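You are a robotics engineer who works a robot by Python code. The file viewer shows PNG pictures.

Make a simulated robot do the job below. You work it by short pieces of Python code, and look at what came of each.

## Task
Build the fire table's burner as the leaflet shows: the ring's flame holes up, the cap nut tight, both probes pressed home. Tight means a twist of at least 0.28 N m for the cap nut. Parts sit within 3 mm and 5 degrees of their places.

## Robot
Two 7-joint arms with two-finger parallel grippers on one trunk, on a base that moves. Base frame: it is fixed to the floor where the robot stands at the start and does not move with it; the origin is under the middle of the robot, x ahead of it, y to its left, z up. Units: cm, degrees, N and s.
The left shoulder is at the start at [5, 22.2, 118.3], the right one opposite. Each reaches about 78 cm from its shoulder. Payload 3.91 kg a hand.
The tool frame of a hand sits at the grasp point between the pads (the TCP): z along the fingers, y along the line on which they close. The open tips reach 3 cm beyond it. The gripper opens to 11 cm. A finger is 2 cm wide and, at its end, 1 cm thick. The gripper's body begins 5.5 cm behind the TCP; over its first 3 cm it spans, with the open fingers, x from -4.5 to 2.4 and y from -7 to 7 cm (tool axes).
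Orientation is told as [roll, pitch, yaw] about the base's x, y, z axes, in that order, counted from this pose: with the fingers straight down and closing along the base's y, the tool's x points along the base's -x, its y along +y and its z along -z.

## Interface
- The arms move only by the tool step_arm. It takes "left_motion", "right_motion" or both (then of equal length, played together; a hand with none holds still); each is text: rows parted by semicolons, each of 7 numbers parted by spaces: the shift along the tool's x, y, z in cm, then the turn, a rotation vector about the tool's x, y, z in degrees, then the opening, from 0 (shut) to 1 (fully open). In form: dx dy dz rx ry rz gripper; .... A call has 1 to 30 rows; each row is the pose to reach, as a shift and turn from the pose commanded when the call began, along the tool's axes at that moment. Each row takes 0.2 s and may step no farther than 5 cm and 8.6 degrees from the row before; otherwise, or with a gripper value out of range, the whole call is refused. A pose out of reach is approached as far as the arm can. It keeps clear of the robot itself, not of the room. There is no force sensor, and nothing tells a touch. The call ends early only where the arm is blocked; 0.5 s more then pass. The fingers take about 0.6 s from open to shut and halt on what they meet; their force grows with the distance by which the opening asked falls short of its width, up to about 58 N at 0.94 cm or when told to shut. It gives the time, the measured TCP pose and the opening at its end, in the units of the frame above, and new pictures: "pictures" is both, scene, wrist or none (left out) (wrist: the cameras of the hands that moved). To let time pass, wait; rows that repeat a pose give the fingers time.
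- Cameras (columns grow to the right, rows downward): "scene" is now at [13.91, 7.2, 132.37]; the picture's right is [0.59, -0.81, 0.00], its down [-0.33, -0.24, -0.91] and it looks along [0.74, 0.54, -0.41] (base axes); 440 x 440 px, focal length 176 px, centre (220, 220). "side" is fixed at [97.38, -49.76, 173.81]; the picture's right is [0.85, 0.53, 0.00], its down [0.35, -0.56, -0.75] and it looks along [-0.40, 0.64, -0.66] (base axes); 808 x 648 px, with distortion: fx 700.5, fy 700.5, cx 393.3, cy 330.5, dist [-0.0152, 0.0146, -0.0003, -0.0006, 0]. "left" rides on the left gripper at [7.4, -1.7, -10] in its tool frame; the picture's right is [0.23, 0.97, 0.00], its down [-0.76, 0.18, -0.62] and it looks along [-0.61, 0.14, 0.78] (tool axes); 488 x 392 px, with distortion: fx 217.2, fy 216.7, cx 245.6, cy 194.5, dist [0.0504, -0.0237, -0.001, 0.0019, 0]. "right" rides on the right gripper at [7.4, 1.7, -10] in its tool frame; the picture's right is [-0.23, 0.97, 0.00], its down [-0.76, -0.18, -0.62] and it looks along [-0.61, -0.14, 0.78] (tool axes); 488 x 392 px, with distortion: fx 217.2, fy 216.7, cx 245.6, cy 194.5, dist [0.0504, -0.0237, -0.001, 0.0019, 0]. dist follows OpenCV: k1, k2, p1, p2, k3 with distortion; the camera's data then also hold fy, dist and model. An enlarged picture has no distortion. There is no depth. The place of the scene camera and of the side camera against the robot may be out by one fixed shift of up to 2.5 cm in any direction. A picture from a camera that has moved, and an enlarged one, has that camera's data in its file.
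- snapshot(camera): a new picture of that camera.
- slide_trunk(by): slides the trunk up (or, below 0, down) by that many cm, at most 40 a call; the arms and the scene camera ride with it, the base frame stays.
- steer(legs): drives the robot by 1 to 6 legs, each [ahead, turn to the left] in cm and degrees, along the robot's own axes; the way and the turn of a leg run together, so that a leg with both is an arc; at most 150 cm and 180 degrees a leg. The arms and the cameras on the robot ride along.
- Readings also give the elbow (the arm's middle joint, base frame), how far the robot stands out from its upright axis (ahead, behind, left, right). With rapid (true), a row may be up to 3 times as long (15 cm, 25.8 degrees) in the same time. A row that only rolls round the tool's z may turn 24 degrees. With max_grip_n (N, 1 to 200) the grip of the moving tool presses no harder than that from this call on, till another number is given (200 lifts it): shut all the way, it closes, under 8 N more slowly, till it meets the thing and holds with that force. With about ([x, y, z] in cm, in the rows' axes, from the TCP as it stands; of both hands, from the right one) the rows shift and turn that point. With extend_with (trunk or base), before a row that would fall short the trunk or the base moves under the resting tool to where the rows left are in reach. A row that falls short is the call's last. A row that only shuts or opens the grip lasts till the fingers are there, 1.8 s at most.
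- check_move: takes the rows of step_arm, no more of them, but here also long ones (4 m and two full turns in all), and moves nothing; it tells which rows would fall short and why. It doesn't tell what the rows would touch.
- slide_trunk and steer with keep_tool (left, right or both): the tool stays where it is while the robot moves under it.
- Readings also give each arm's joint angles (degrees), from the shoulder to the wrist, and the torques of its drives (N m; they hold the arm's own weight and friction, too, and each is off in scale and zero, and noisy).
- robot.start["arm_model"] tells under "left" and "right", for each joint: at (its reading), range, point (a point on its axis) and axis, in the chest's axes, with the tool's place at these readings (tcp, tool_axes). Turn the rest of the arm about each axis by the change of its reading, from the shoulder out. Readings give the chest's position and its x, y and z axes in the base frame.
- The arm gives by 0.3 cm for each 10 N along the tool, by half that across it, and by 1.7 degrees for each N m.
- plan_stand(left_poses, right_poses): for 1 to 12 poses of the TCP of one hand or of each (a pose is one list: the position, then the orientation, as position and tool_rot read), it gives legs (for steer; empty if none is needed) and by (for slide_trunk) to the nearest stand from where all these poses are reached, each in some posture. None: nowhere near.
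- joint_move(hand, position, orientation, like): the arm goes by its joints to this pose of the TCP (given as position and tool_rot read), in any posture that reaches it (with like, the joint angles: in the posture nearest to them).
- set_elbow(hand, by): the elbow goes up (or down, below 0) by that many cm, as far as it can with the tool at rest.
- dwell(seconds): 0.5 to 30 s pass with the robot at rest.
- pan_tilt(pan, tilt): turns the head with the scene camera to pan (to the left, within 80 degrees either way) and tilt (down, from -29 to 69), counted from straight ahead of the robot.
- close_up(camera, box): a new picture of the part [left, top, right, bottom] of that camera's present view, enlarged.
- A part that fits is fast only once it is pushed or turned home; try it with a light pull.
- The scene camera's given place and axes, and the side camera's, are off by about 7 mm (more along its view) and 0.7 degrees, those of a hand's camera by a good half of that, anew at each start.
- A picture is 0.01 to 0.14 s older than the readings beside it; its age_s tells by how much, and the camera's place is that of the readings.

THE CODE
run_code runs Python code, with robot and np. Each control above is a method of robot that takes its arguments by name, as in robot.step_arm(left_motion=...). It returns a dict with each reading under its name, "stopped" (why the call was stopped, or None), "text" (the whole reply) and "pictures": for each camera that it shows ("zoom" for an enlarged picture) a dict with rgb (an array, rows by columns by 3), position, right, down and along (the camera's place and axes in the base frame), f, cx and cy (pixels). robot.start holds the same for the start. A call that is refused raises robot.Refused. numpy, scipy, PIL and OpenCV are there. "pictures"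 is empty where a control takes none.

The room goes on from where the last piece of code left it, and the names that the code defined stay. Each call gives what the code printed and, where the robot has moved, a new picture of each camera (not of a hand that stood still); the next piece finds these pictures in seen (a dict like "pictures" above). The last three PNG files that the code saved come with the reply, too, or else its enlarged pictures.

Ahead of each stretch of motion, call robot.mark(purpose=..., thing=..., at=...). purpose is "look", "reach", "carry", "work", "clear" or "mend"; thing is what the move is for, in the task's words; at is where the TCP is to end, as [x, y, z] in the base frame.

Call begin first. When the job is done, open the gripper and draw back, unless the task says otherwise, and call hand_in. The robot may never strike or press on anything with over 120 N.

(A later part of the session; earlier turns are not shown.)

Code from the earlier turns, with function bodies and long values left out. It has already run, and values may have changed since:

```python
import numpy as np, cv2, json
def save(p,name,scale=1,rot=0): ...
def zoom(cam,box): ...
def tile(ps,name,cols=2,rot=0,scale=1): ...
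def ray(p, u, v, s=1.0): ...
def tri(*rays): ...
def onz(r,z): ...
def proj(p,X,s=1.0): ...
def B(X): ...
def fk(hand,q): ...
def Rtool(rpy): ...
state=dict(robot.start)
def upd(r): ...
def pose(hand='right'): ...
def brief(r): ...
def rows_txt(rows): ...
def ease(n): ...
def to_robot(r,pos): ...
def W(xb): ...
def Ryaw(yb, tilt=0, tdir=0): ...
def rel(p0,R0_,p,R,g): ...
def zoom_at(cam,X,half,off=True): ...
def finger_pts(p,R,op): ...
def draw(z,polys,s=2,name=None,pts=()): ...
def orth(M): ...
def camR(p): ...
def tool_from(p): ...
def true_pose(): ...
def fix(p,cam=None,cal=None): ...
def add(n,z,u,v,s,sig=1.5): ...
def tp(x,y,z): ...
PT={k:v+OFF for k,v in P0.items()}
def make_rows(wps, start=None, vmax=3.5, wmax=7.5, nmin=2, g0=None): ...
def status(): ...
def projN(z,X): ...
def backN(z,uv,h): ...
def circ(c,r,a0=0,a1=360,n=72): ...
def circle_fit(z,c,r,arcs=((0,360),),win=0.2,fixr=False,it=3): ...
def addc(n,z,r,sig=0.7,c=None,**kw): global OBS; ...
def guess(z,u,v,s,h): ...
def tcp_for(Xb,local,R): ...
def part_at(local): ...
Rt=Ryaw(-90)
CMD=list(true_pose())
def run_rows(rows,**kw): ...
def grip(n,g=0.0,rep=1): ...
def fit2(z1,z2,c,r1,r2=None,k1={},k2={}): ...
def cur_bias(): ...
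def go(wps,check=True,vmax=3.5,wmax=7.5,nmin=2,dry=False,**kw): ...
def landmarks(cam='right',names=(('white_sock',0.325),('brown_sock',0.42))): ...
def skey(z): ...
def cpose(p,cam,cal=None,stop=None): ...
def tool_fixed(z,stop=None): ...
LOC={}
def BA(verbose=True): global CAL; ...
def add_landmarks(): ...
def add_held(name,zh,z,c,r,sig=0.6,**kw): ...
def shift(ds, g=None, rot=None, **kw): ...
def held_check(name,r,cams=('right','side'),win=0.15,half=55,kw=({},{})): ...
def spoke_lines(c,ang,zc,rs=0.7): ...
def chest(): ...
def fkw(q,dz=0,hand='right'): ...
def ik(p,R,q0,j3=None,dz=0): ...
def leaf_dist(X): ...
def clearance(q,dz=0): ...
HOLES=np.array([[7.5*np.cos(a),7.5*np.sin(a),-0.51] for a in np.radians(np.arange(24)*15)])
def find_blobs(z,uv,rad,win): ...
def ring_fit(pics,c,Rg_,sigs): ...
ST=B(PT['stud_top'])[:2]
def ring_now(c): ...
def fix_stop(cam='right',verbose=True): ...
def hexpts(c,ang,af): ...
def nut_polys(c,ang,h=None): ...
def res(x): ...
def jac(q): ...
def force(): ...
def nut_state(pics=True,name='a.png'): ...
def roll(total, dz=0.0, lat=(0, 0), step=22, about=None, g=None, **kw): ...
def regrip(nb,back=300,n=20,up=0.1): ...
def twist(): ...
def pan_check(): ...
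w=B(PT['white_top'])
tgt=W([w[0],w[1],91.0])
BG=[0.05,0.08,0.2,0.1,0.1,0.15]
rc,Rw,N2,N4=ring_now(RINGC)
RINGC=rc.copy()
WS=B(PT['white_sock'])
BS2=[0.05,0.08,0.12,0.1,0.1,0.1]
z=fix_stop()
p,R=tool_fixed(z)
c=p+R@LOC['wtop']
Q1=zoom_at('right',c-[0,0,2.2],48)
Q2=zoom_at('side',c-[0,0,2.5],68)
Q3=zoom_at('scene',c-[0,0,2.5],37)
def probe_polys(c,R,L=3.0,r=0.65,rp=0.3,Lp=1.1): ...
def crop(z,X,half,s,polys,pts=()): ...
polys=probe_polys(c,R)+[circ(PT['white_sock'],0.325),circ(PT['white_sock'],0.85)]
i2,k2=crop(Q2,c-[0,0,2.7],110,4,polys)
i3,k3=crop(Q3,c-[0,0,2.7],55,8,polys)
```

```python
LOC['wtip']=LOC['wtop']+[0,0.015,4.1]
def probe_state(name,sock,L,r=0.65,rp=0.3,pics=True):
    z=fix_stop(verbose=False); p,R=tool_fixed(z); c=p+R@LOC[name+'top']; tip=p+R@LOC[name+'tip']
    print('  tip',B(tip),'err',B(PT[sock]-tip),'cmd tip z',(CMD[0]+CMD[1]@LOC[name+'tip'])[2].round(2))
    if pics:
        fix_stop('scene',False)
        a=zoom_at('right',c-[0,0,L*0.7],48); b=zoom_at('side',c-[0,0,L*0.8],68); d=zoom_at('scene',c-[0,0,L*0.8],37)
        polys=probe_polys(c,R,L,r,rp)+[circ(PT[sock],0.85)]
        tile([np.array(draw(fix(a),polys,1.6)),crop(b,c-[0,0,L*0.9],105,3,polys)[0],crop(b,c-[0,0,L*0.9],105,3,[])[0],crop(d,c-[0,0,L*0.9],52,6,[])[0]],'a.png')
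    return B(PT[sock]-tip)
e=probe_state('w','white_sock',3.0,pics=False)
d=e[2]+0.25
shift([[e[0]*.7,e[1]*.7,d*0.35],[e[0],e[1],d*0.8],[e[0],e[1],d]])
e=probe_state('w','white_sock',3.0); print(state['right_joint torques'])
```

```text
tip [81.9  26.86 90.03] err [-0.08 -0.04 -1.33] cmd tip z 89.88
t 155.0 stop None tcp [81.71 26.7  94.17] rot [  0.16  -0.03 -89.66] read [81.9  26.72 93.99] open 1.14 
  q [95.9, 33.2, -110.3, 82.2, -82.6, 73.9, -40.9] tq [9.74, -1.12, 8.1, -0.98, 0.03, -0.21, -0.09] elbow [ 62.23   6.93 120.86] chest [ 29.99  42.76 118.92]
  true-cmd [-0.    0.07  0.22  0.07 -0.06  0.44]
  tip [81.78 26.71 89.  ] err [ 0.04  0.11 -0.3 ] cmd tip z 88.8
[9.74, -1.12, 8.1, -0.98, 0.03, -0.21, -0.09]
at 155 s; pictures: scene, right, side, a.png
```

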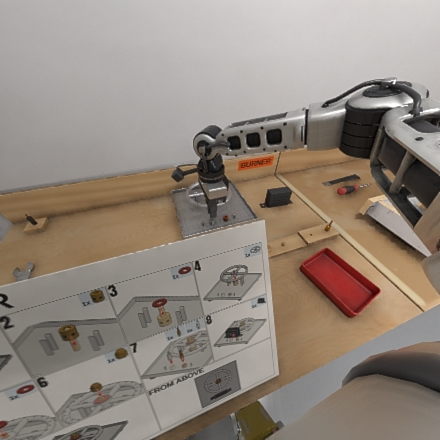

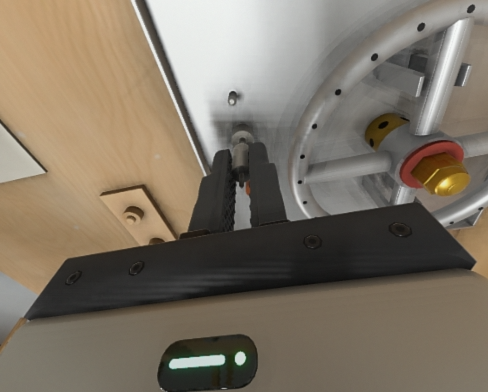

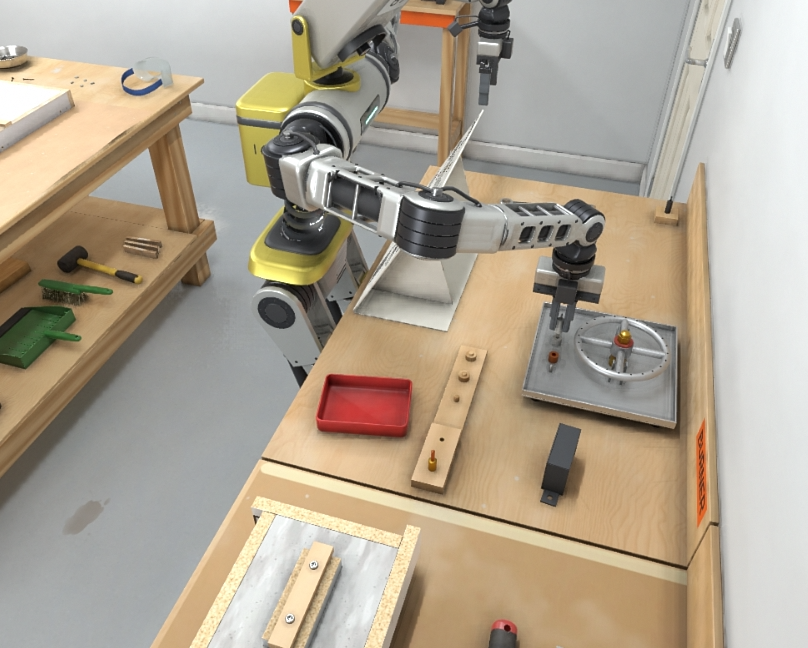

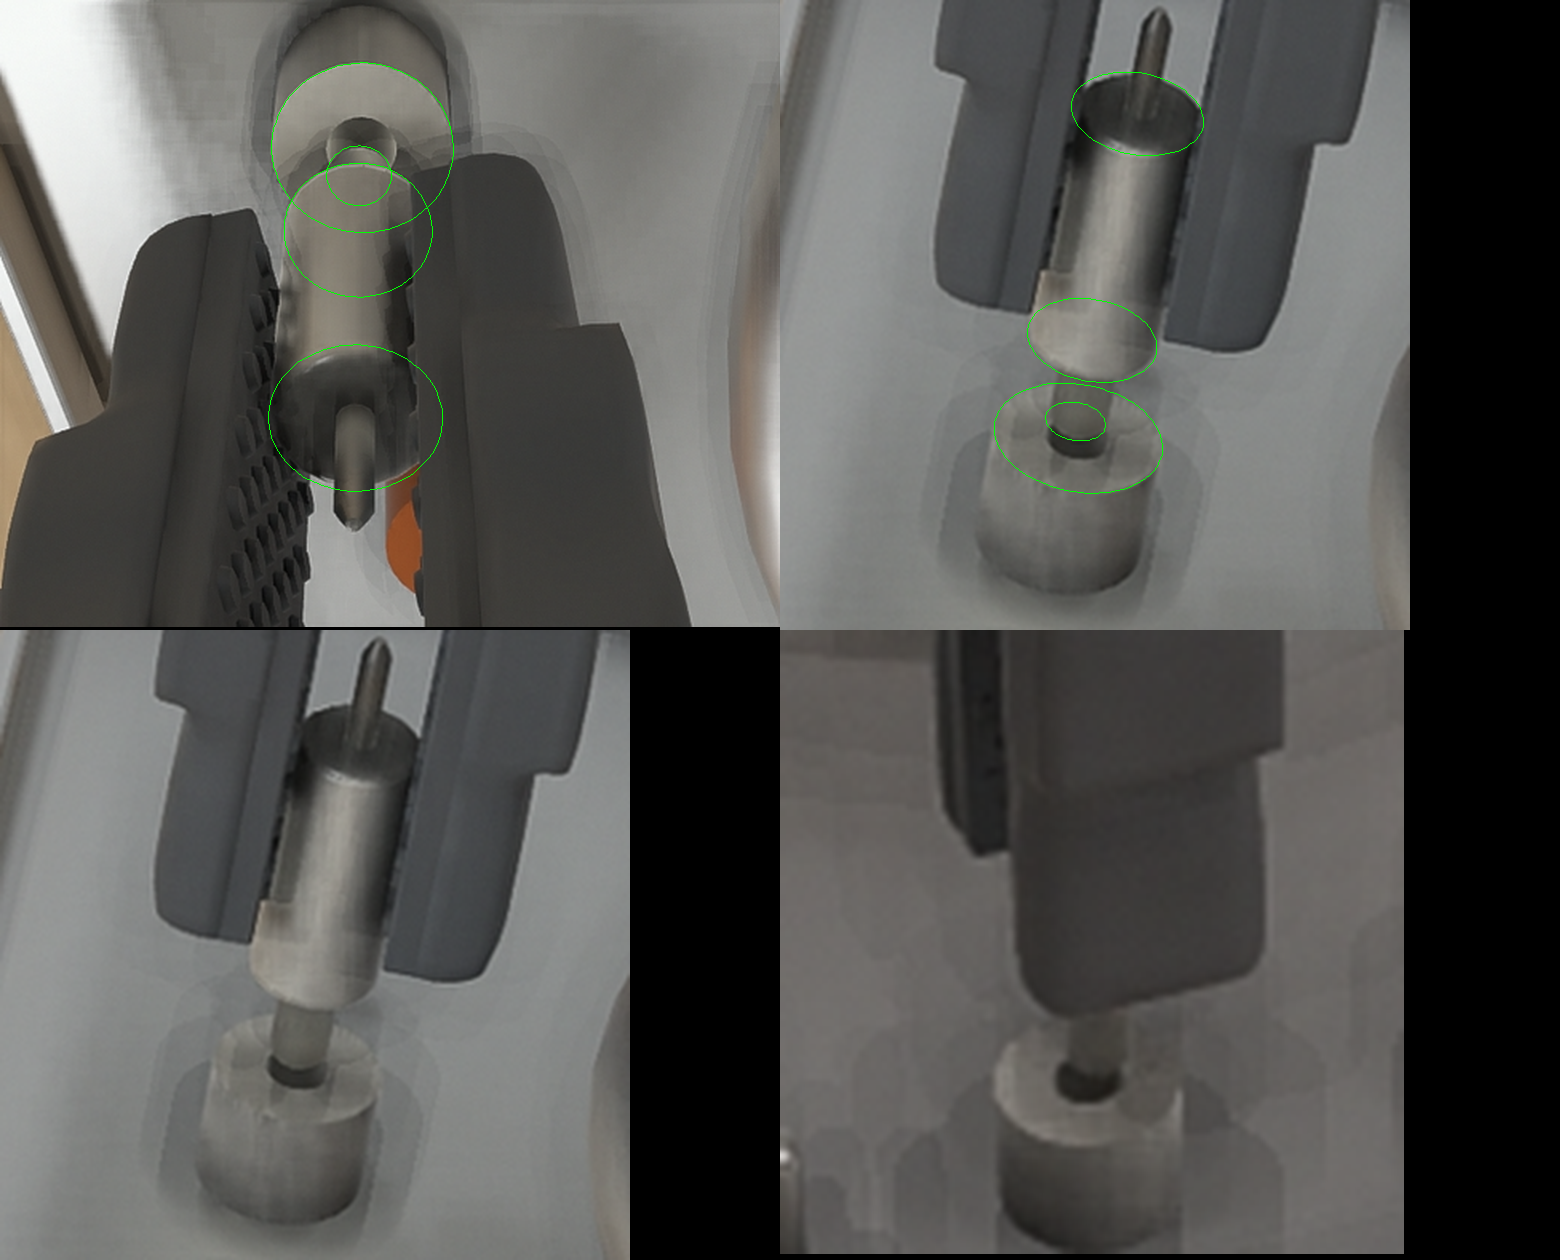

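```python
TQ0=np.array([10.0,-0.2,8.0,-0.85,-0.04,-0.23,0.0])
dx,dy=0.03,0.09
shift([[dx,dy,-0.05],[dx,dy,-0.2],[dx,dy,-0.45],[dx,dy,-0.75]])
e=probe_state('w','white_sock',3.0); force()
```

```text
t 156.1 stop None tcp [81.81 26.72 93.43] rot [  0.07  -0.32 -89.83] read [81.83 26.84 93.25] open 1.14 
  q [95.1, 32.7, -110.6, 81.7, -83.1, 73.2, -40.7] tq [9.43, -1.55, 7.8, -0.81, 0.33, -0.42, -0.06] elbow [ 62.31   7.11 120.51] chest [ 30.01  42.74 118.92]
  true-cmd [ 0.07  0.    0.23 -0.22  0.03  0.27]
  tip [81.81 26.85 88.24] err [ 0.01 -0.03  0.46] cmd tip z 88.05
  force on part (bench) [-0.7  1.9 -1.3] twist -0.04
at 156 s; pictures: scene, right, side, a.png
```

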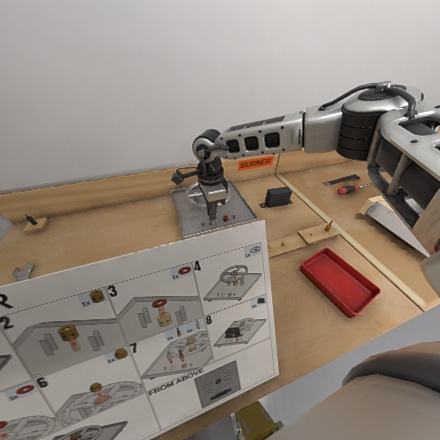

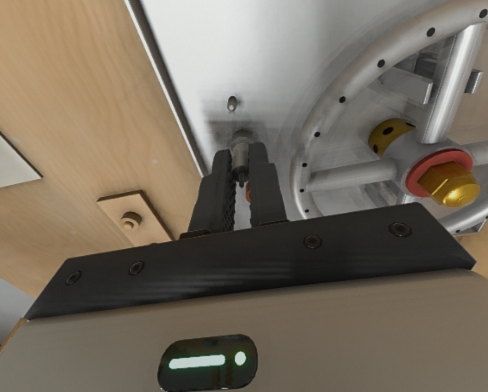

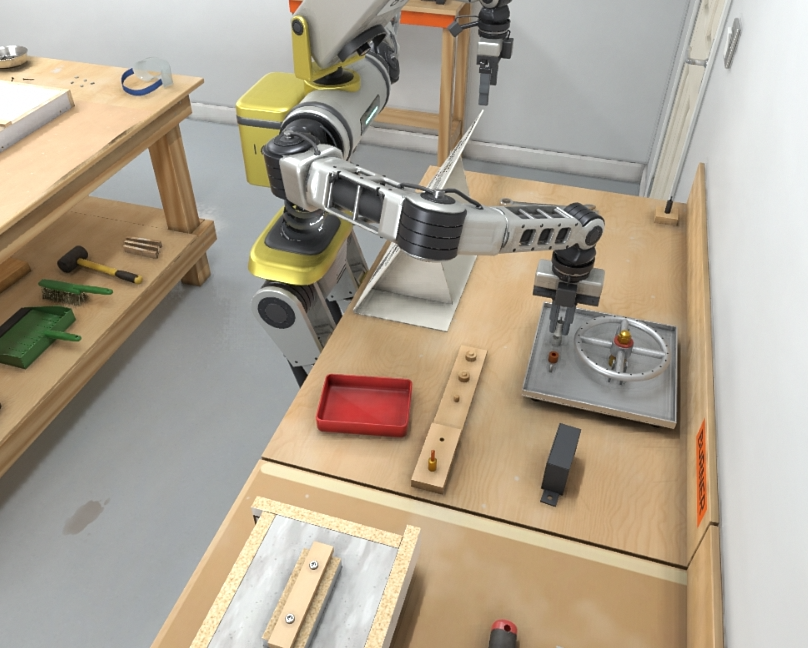

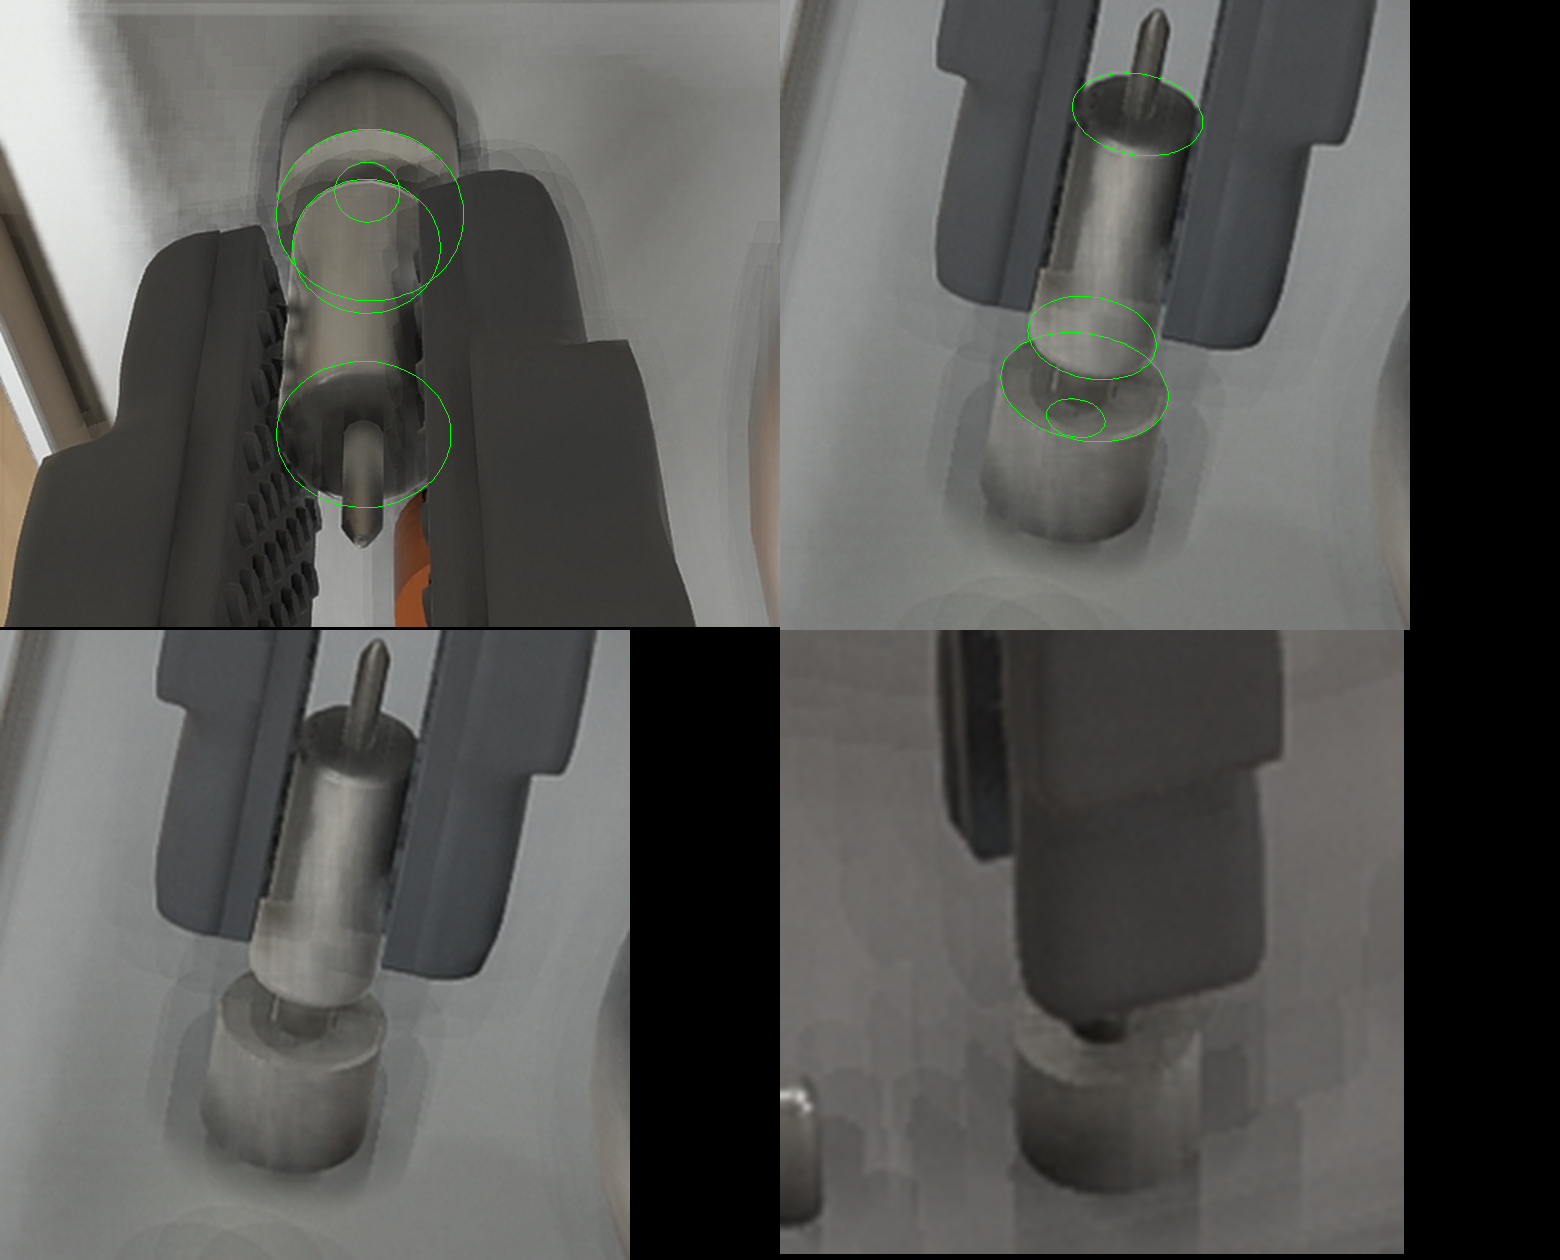

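```python
robot.mark(purpose='work',thing='white probe',at=list(W([WS[0],WS[1],92.76])))
shift([[0,-0.04,-0.3],[0,-0.04,-0.6],[0,-0.04,-0.85],[0,-0.04,-1.1]])
e=probe_state('w','white_sock',3.0); force()
```

```text
t 157.1 stop None tcp [81.74 26.65 92.77] rot [  0.2   -0.01 -89.79] read [81.79 26.86 92.59] open 1.14 
  q [94.3, 32.7, -110.6, 81.4, -83.5, 72.4, -40.9] tq [6.41, -1.96, 4.88, -0.18, 0.32, -0.61, -0.1] elbow [ 62.07   7.36 120.17] chest [ 29.95  42.75 118.94]
  true-cmd [-0.   -0.02  0.67  0.09 -0.1   0.31]
  tip [81.83 26.8  87.58] err [-0.01  0.01  1.12] cmd tip z 86.95
  force on part (bench) [ -0.    2.6 -10.2] twist -0.08
at 157 s; pictures: scene, right, side, a.png
```

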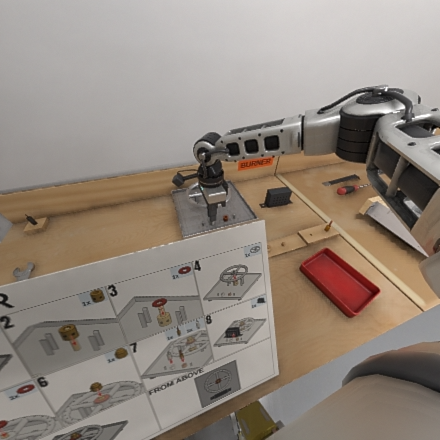

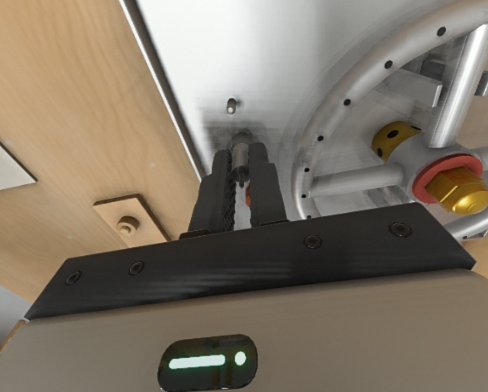

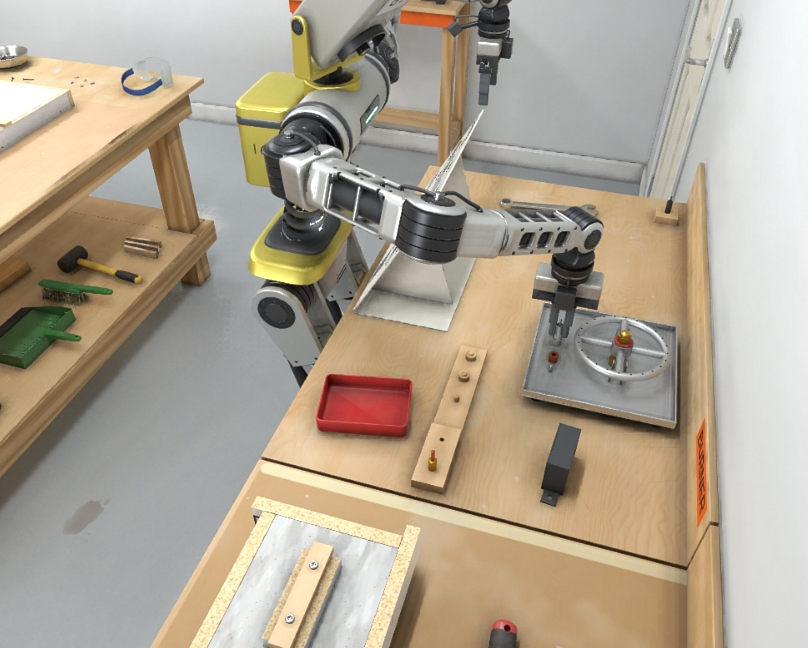

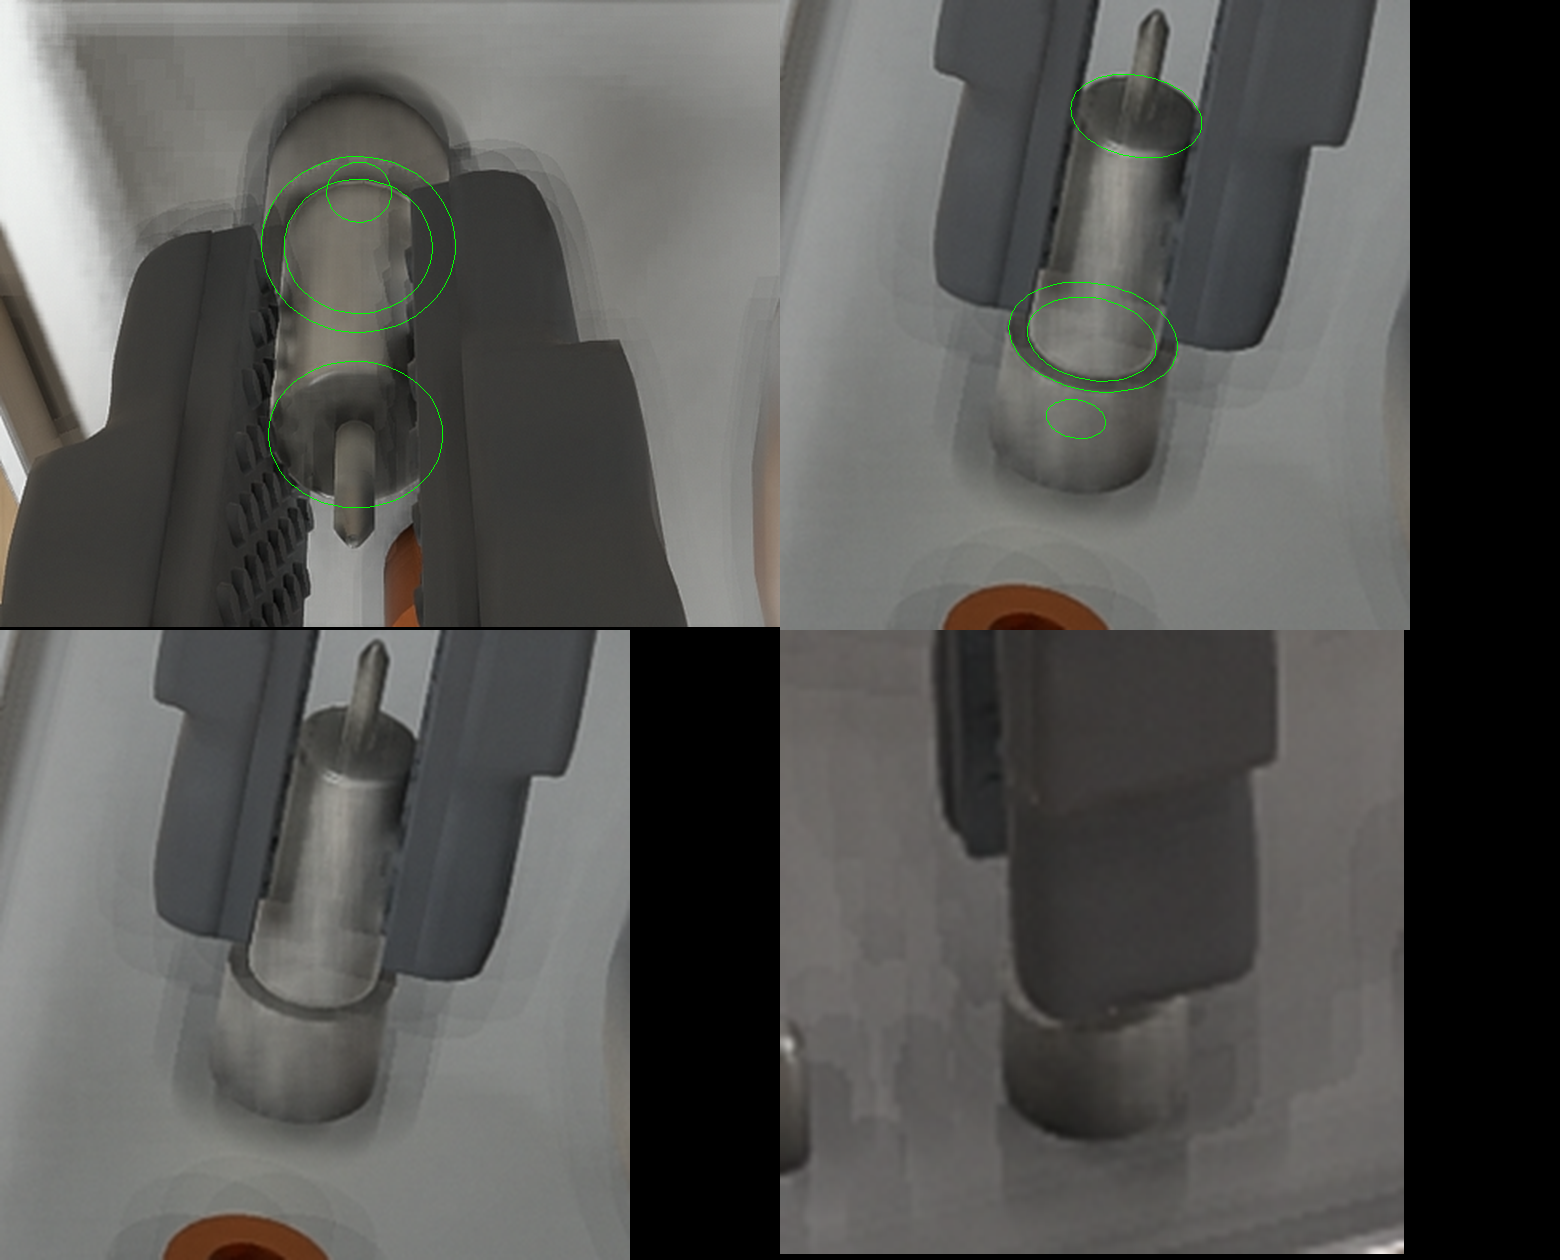

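```python
shift([[0,-0.03,-0.25],[0,-0.03,-0.45]])
e=probe_state('w','white_sock',3.0,pics=False); force(); z_home=PT['white_sock'][2]-e[2]
cz=(CMD[0]+CMD[1]@LOC['wtip'])[2]; up=z_home-0.18-cz+0.14; print('up',up)
shift([[0,0,up*0.6],[0,0,up]])
e=probe_state('w','white_sock',3.0); force(); pan_check()
```

```text
t 157.7 stop None tcp [81.74 26.65 92.76] rot [  0.3   -0.02 -89.83] read [81.79 26.86 92.59] open 1.14 
  q [94.2, 32.6, -110.6, 81.2, -83.6, 72.4, -41.0] tq [4.27, -3.38, 3.21, 0.07, 0.16, -0.8, 0.01] elbow [ 62.38   7.19 119.93] chest [ 29.75  42.82 118.8 ]
  true-cmd [-0.   -0.    1.11  0.08 -0.2   0.27]
  tip [81.84 26.8  87.57] err [-0.02  0.02  1.13] cmd tip z 86.5
  force on part (bench) [  1.2   2.9 -16.2] twist 0.0
up 1.033739415170444
t 158.3 stop None tcp [81.74 26.65 92.76] rot [  0.23  -0.05 -89.81] read [81.79 26.86 92.59] open 1.14 
  q [94.4, 32.8, -110.6, 81.7, -83.7, 72.5, -40.7] tq [10.25, -0.61, 8.2, 0.06, 0.64, 0.06, -0.05] elbow [ 62.48   7.15 119.96] chest [ 29.99  42.86 118.81]
  true-cmd [-0.   -0.    0.08  0.05 -0.13  0.29]
  tip [81.84 26.79 87.57] err [-0.02  0.02  1.13] cmd tip z 87.53
  force on part (bench) [-3.7  1.1  2.1] twist -0.03
  sockets moved [array([0.  , 0.08]), array([-0.01,  0.  ])]
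at 158 s; pictures: scene, side, a.png
```

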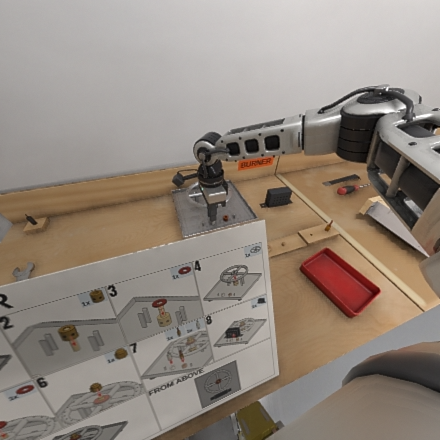

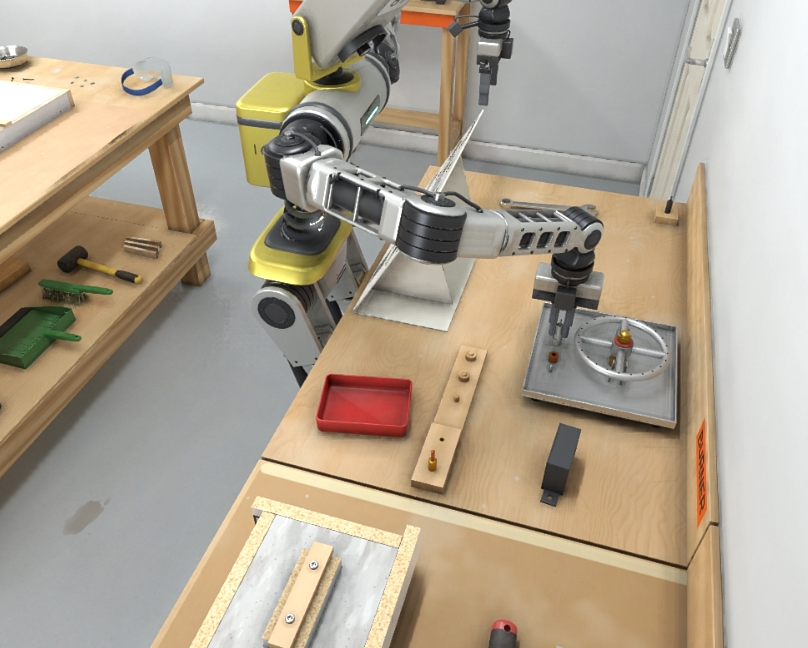

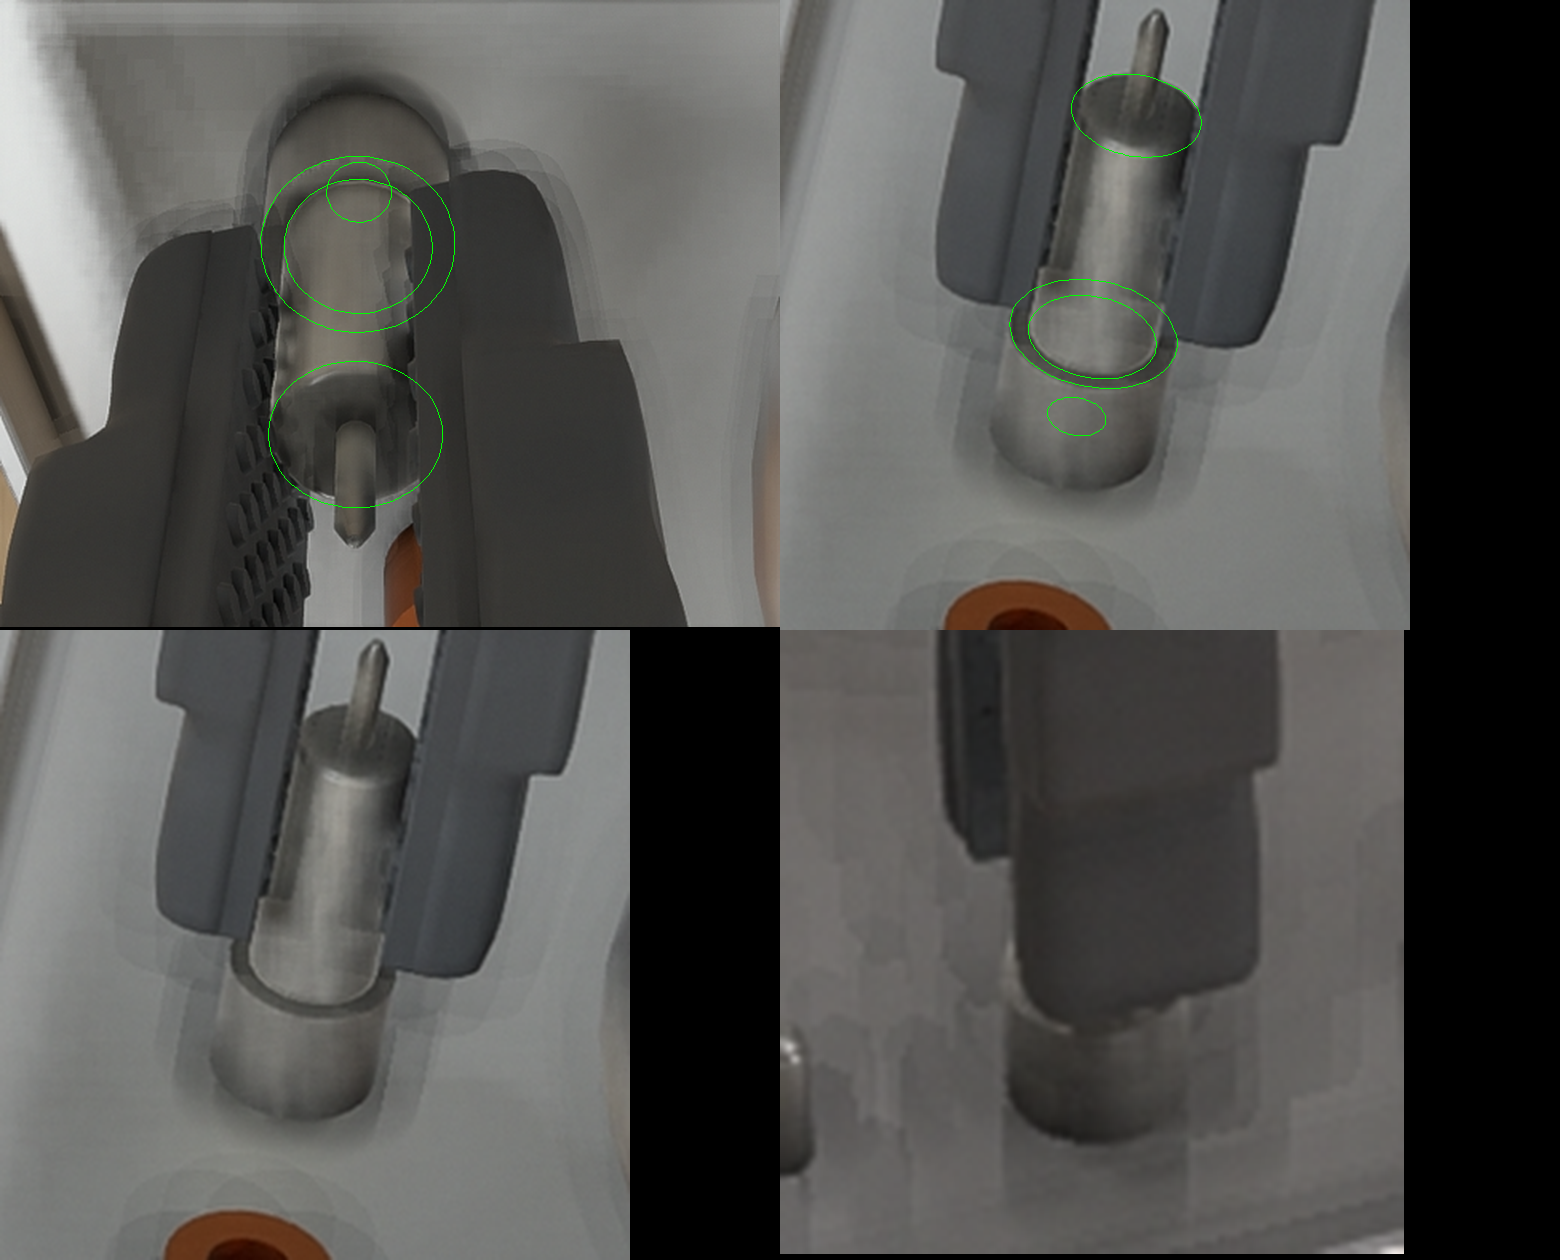

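```python
robot.mark(purpose='clear',thing='white probe',at=list(W([WS[0],WS[1],97])))
grip(35,2.1/11)
cu=B(PT['cu_top']); tgt=W([cu[0]+0.02,cu[1],90.35]); BG=[0.03,0.02,0.08,0.2,0,0]
robot.mark(purpose='reach',thing='copper probe',at=list(tgt))
p,R=true_pose()
go([(p+[0,0,4.2],R,None),(W([78,19,98]),Rt,None),(W([69,-3.5,96.8]),Rt,2.6,BG),(W([cu[0],cu[1],94.3]),Rt,2.6,BG),(tgt,Rt,2.6,BG)],vmax=2.8)
p,R=true_pose(); c=PT['cu_top']
Q1=zoom_at('right',c-[0,0,0.5],50); Q2=zoom_at('side',c,68); Q3=zoom_at('side',PT['white_sock'],68)
ws=PT['white_sock']
tile([np.array(draw(fix(z),[circ(c,0.65),circ(c-[0,0,2.0],0.65)]+finger_pts(p,R,state['right_opening']+.14),s,pts=[PT['cu_tip']])) for z,s in ((Q1,1.6),(Q2,1))]+[crop(Q3,ws+[0,0,1.5],105,3,[circ(ws+[0,0,3],0.65)],pts=[ws+[0,0,4.27]])[0]],'a.png')
print(R.T@(c-p))
```

```text
t 158.9 stop None tcp [81.71 26.75 92.79] rot [  0.32  -0.09 -89.8 ] read [81.75 26.84 92.7 ] open 2.14 
  q [94.4, 32.9, -110.5, 82.0, -83.7, 72.5, -40.5] tq [10.45, 0.43, 7.84, -1.12, -0.04, -0.13, -0.07] elbow [ 62.41   7.21 120.1 ] chest [ 29.95  42.87 118.85]
  true-cmd [-0.03  0.1   0.11  0.01 -0.22  0.3 ]
t 162.9 stop None tcp [67.28 -7.1  90.43] rot [ -0.15  -0.09 -89.82] read [67.26 -6.9  90.32] open 2.54 
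  q [96.8, 87.2, -115.7, 92.8, -90.7, 71.2, -82.2] tq [4.66, -1.12, 7.74, 0.36, -0.13, -0.16, -0.01] elbow [ 40.5   -8.66 118.71] chest [ 29.93  42.78 119.2 ]
  true-cmd [-0.07  0.1   0.16  0.11  0.15  0.18]
[-0.08  0.09  1.64]
at 163 s; pictures: scene, right, side, a.png
```

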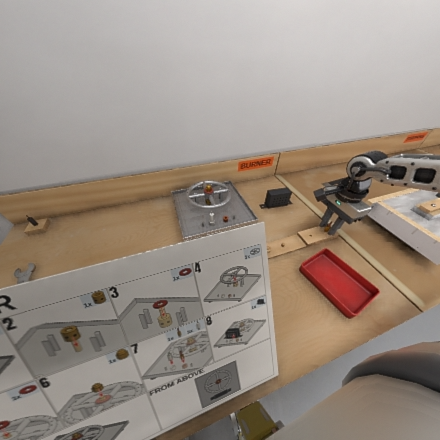

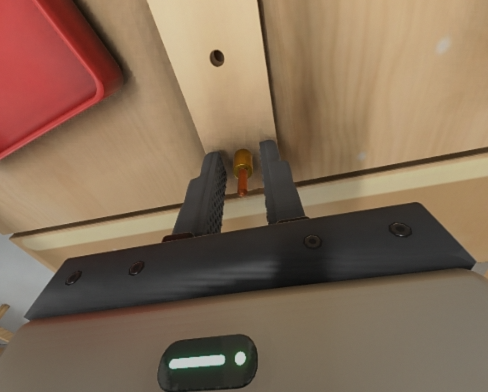

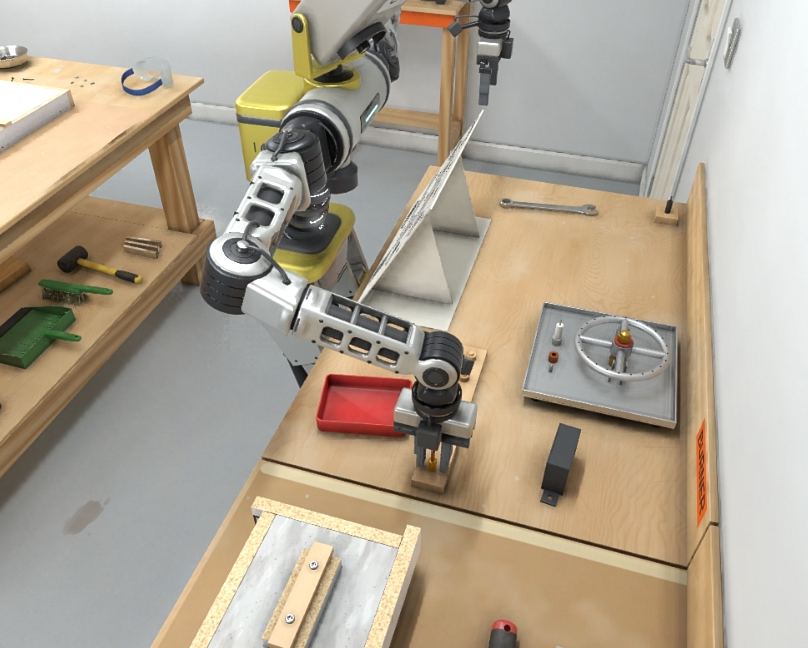

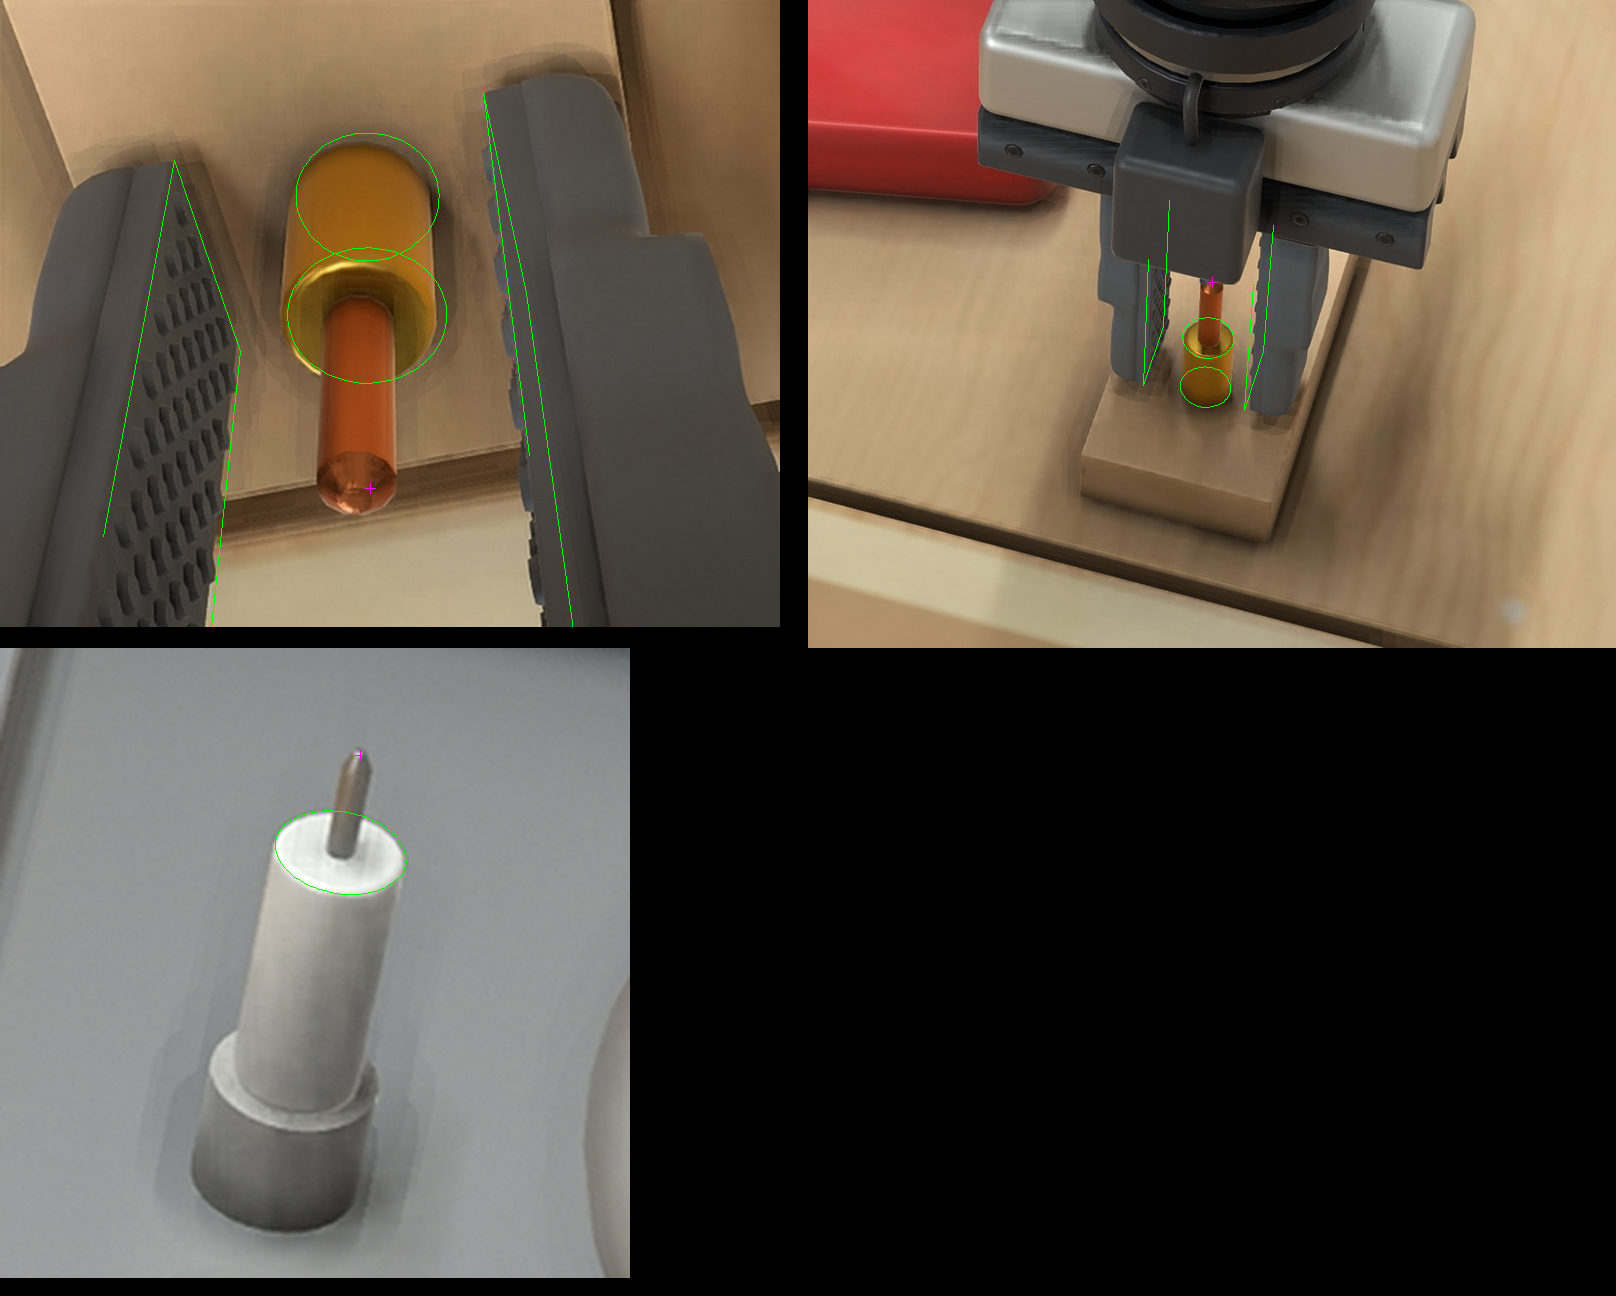

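```python
grip(35)
assert 1.05<state['right_opening']<1.45
p,R=true_pose(); LOC['ctop']=np.array([-0.17,-0.01,1.64]); LOC['ctip']=LOC['ctop']+[0,0,3.1]
CS=B(PT['brown_sock']); BS2=[0.06,0.08,0.17,0.05,0.0,0.3]
robot.mark(purpose='carry',thing='copper probe',at=list(W([CS[0],CS[1],92.35])))
go([(p+[0,0,1.2],R,None),(p+[0,0,3.2],R,None),(W([72,3,96.3]),Rt,None,BS2),(W([80.3,19,96]),Rt,None,BS2),(tcp_for([CS[0],CS[1],89.7],LOC['ctip'],Rt),Rt,None,BS2)],vmax=2.4)
z=fix_stop(); fix_stop('scene'); p,R=tool_fixed(z); c=p+R@LOC['ctop']; print(B(c),B(p+R@LOC['ctip']),CS)
Q1=zoom_at('right',c-[0,0,0.8],55); Q2=zoom_at('side',c-[0,0,1.5],68); Q3=zoom_at('scene',c-[0,0,1.5],37)
polys=probe_polys(c,R,2.0,0.65,0.39)+[circ(PT['brown_sock'],0.42),circ(PT['brown_sock'],0.85)]
draw(fix(Q1),polys,2.2,'a.png',pts=[c+[0,0,2.24]])
tile([crop(Q2,c-[0,0,1.5],110,4,polys,pts=[c+[0,0,2.24]])[0],crop(Q3,c-[0,0,1.5],55,8,polys)[0]],'b.png')
tile([crop(Q2,c-[0,0,1.5],110,4,[])[0],crop(Q3,c-[0,0,1.5],55,8,[])[0]],'c.png')
```

```text
t 163.9 stop None tcp [67.27 -7.08 90.45] rot [ -0.1   -0.1  -89.82] read [67.25 -6.88 90.35] open 1.14 
  q [96.8, 87.2, -115.7, 92.9, -90.7, 71.2, -82.2] tq [4.6, -1.87, 7.67, -0.21, 0.0, -0.14, -0.04] elbow [ 40.5   -8.66 118.71] chest [ 29.92  42.78 119.2 ]
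  true-cmd [-0.08  0.11  0.18  0.1   0.1   0.18]
t 167.7 stop None tcp [81.92 22.37 94.56] rot [ -0.06  -0.11 -90.33] read [81.81 22.42 94.37] open 1.14 
  q [97.6, 38.8, -111.9, 83.2, -81.9, 74.0, -45.2] tq [9.35, 0.29, 8.08, -0.71, -0.13, -0.27, 0.01] elbow [ 60.75   4.66 121.17] chest [ 29.93  42.84 118.76]
  true-cmd [ 0.15  0.26  0.29 -0.06  0.06 -0.03]
  stop right 9 [-0.02  0.08 -0.  ] [-0.08 -0.01 -0.01] rms 0.17
  stop scene 15 [ 0.06 -0.01 -0.03] [ 0.03 -0.03 -0.03] rms 1.71
[81.81 22.19 92.91] [81.8  22.18 89.81] [81.81 22.02 88.69]
at 168 s; pictures: scene, right, side, a.png, b.png, c.png
```

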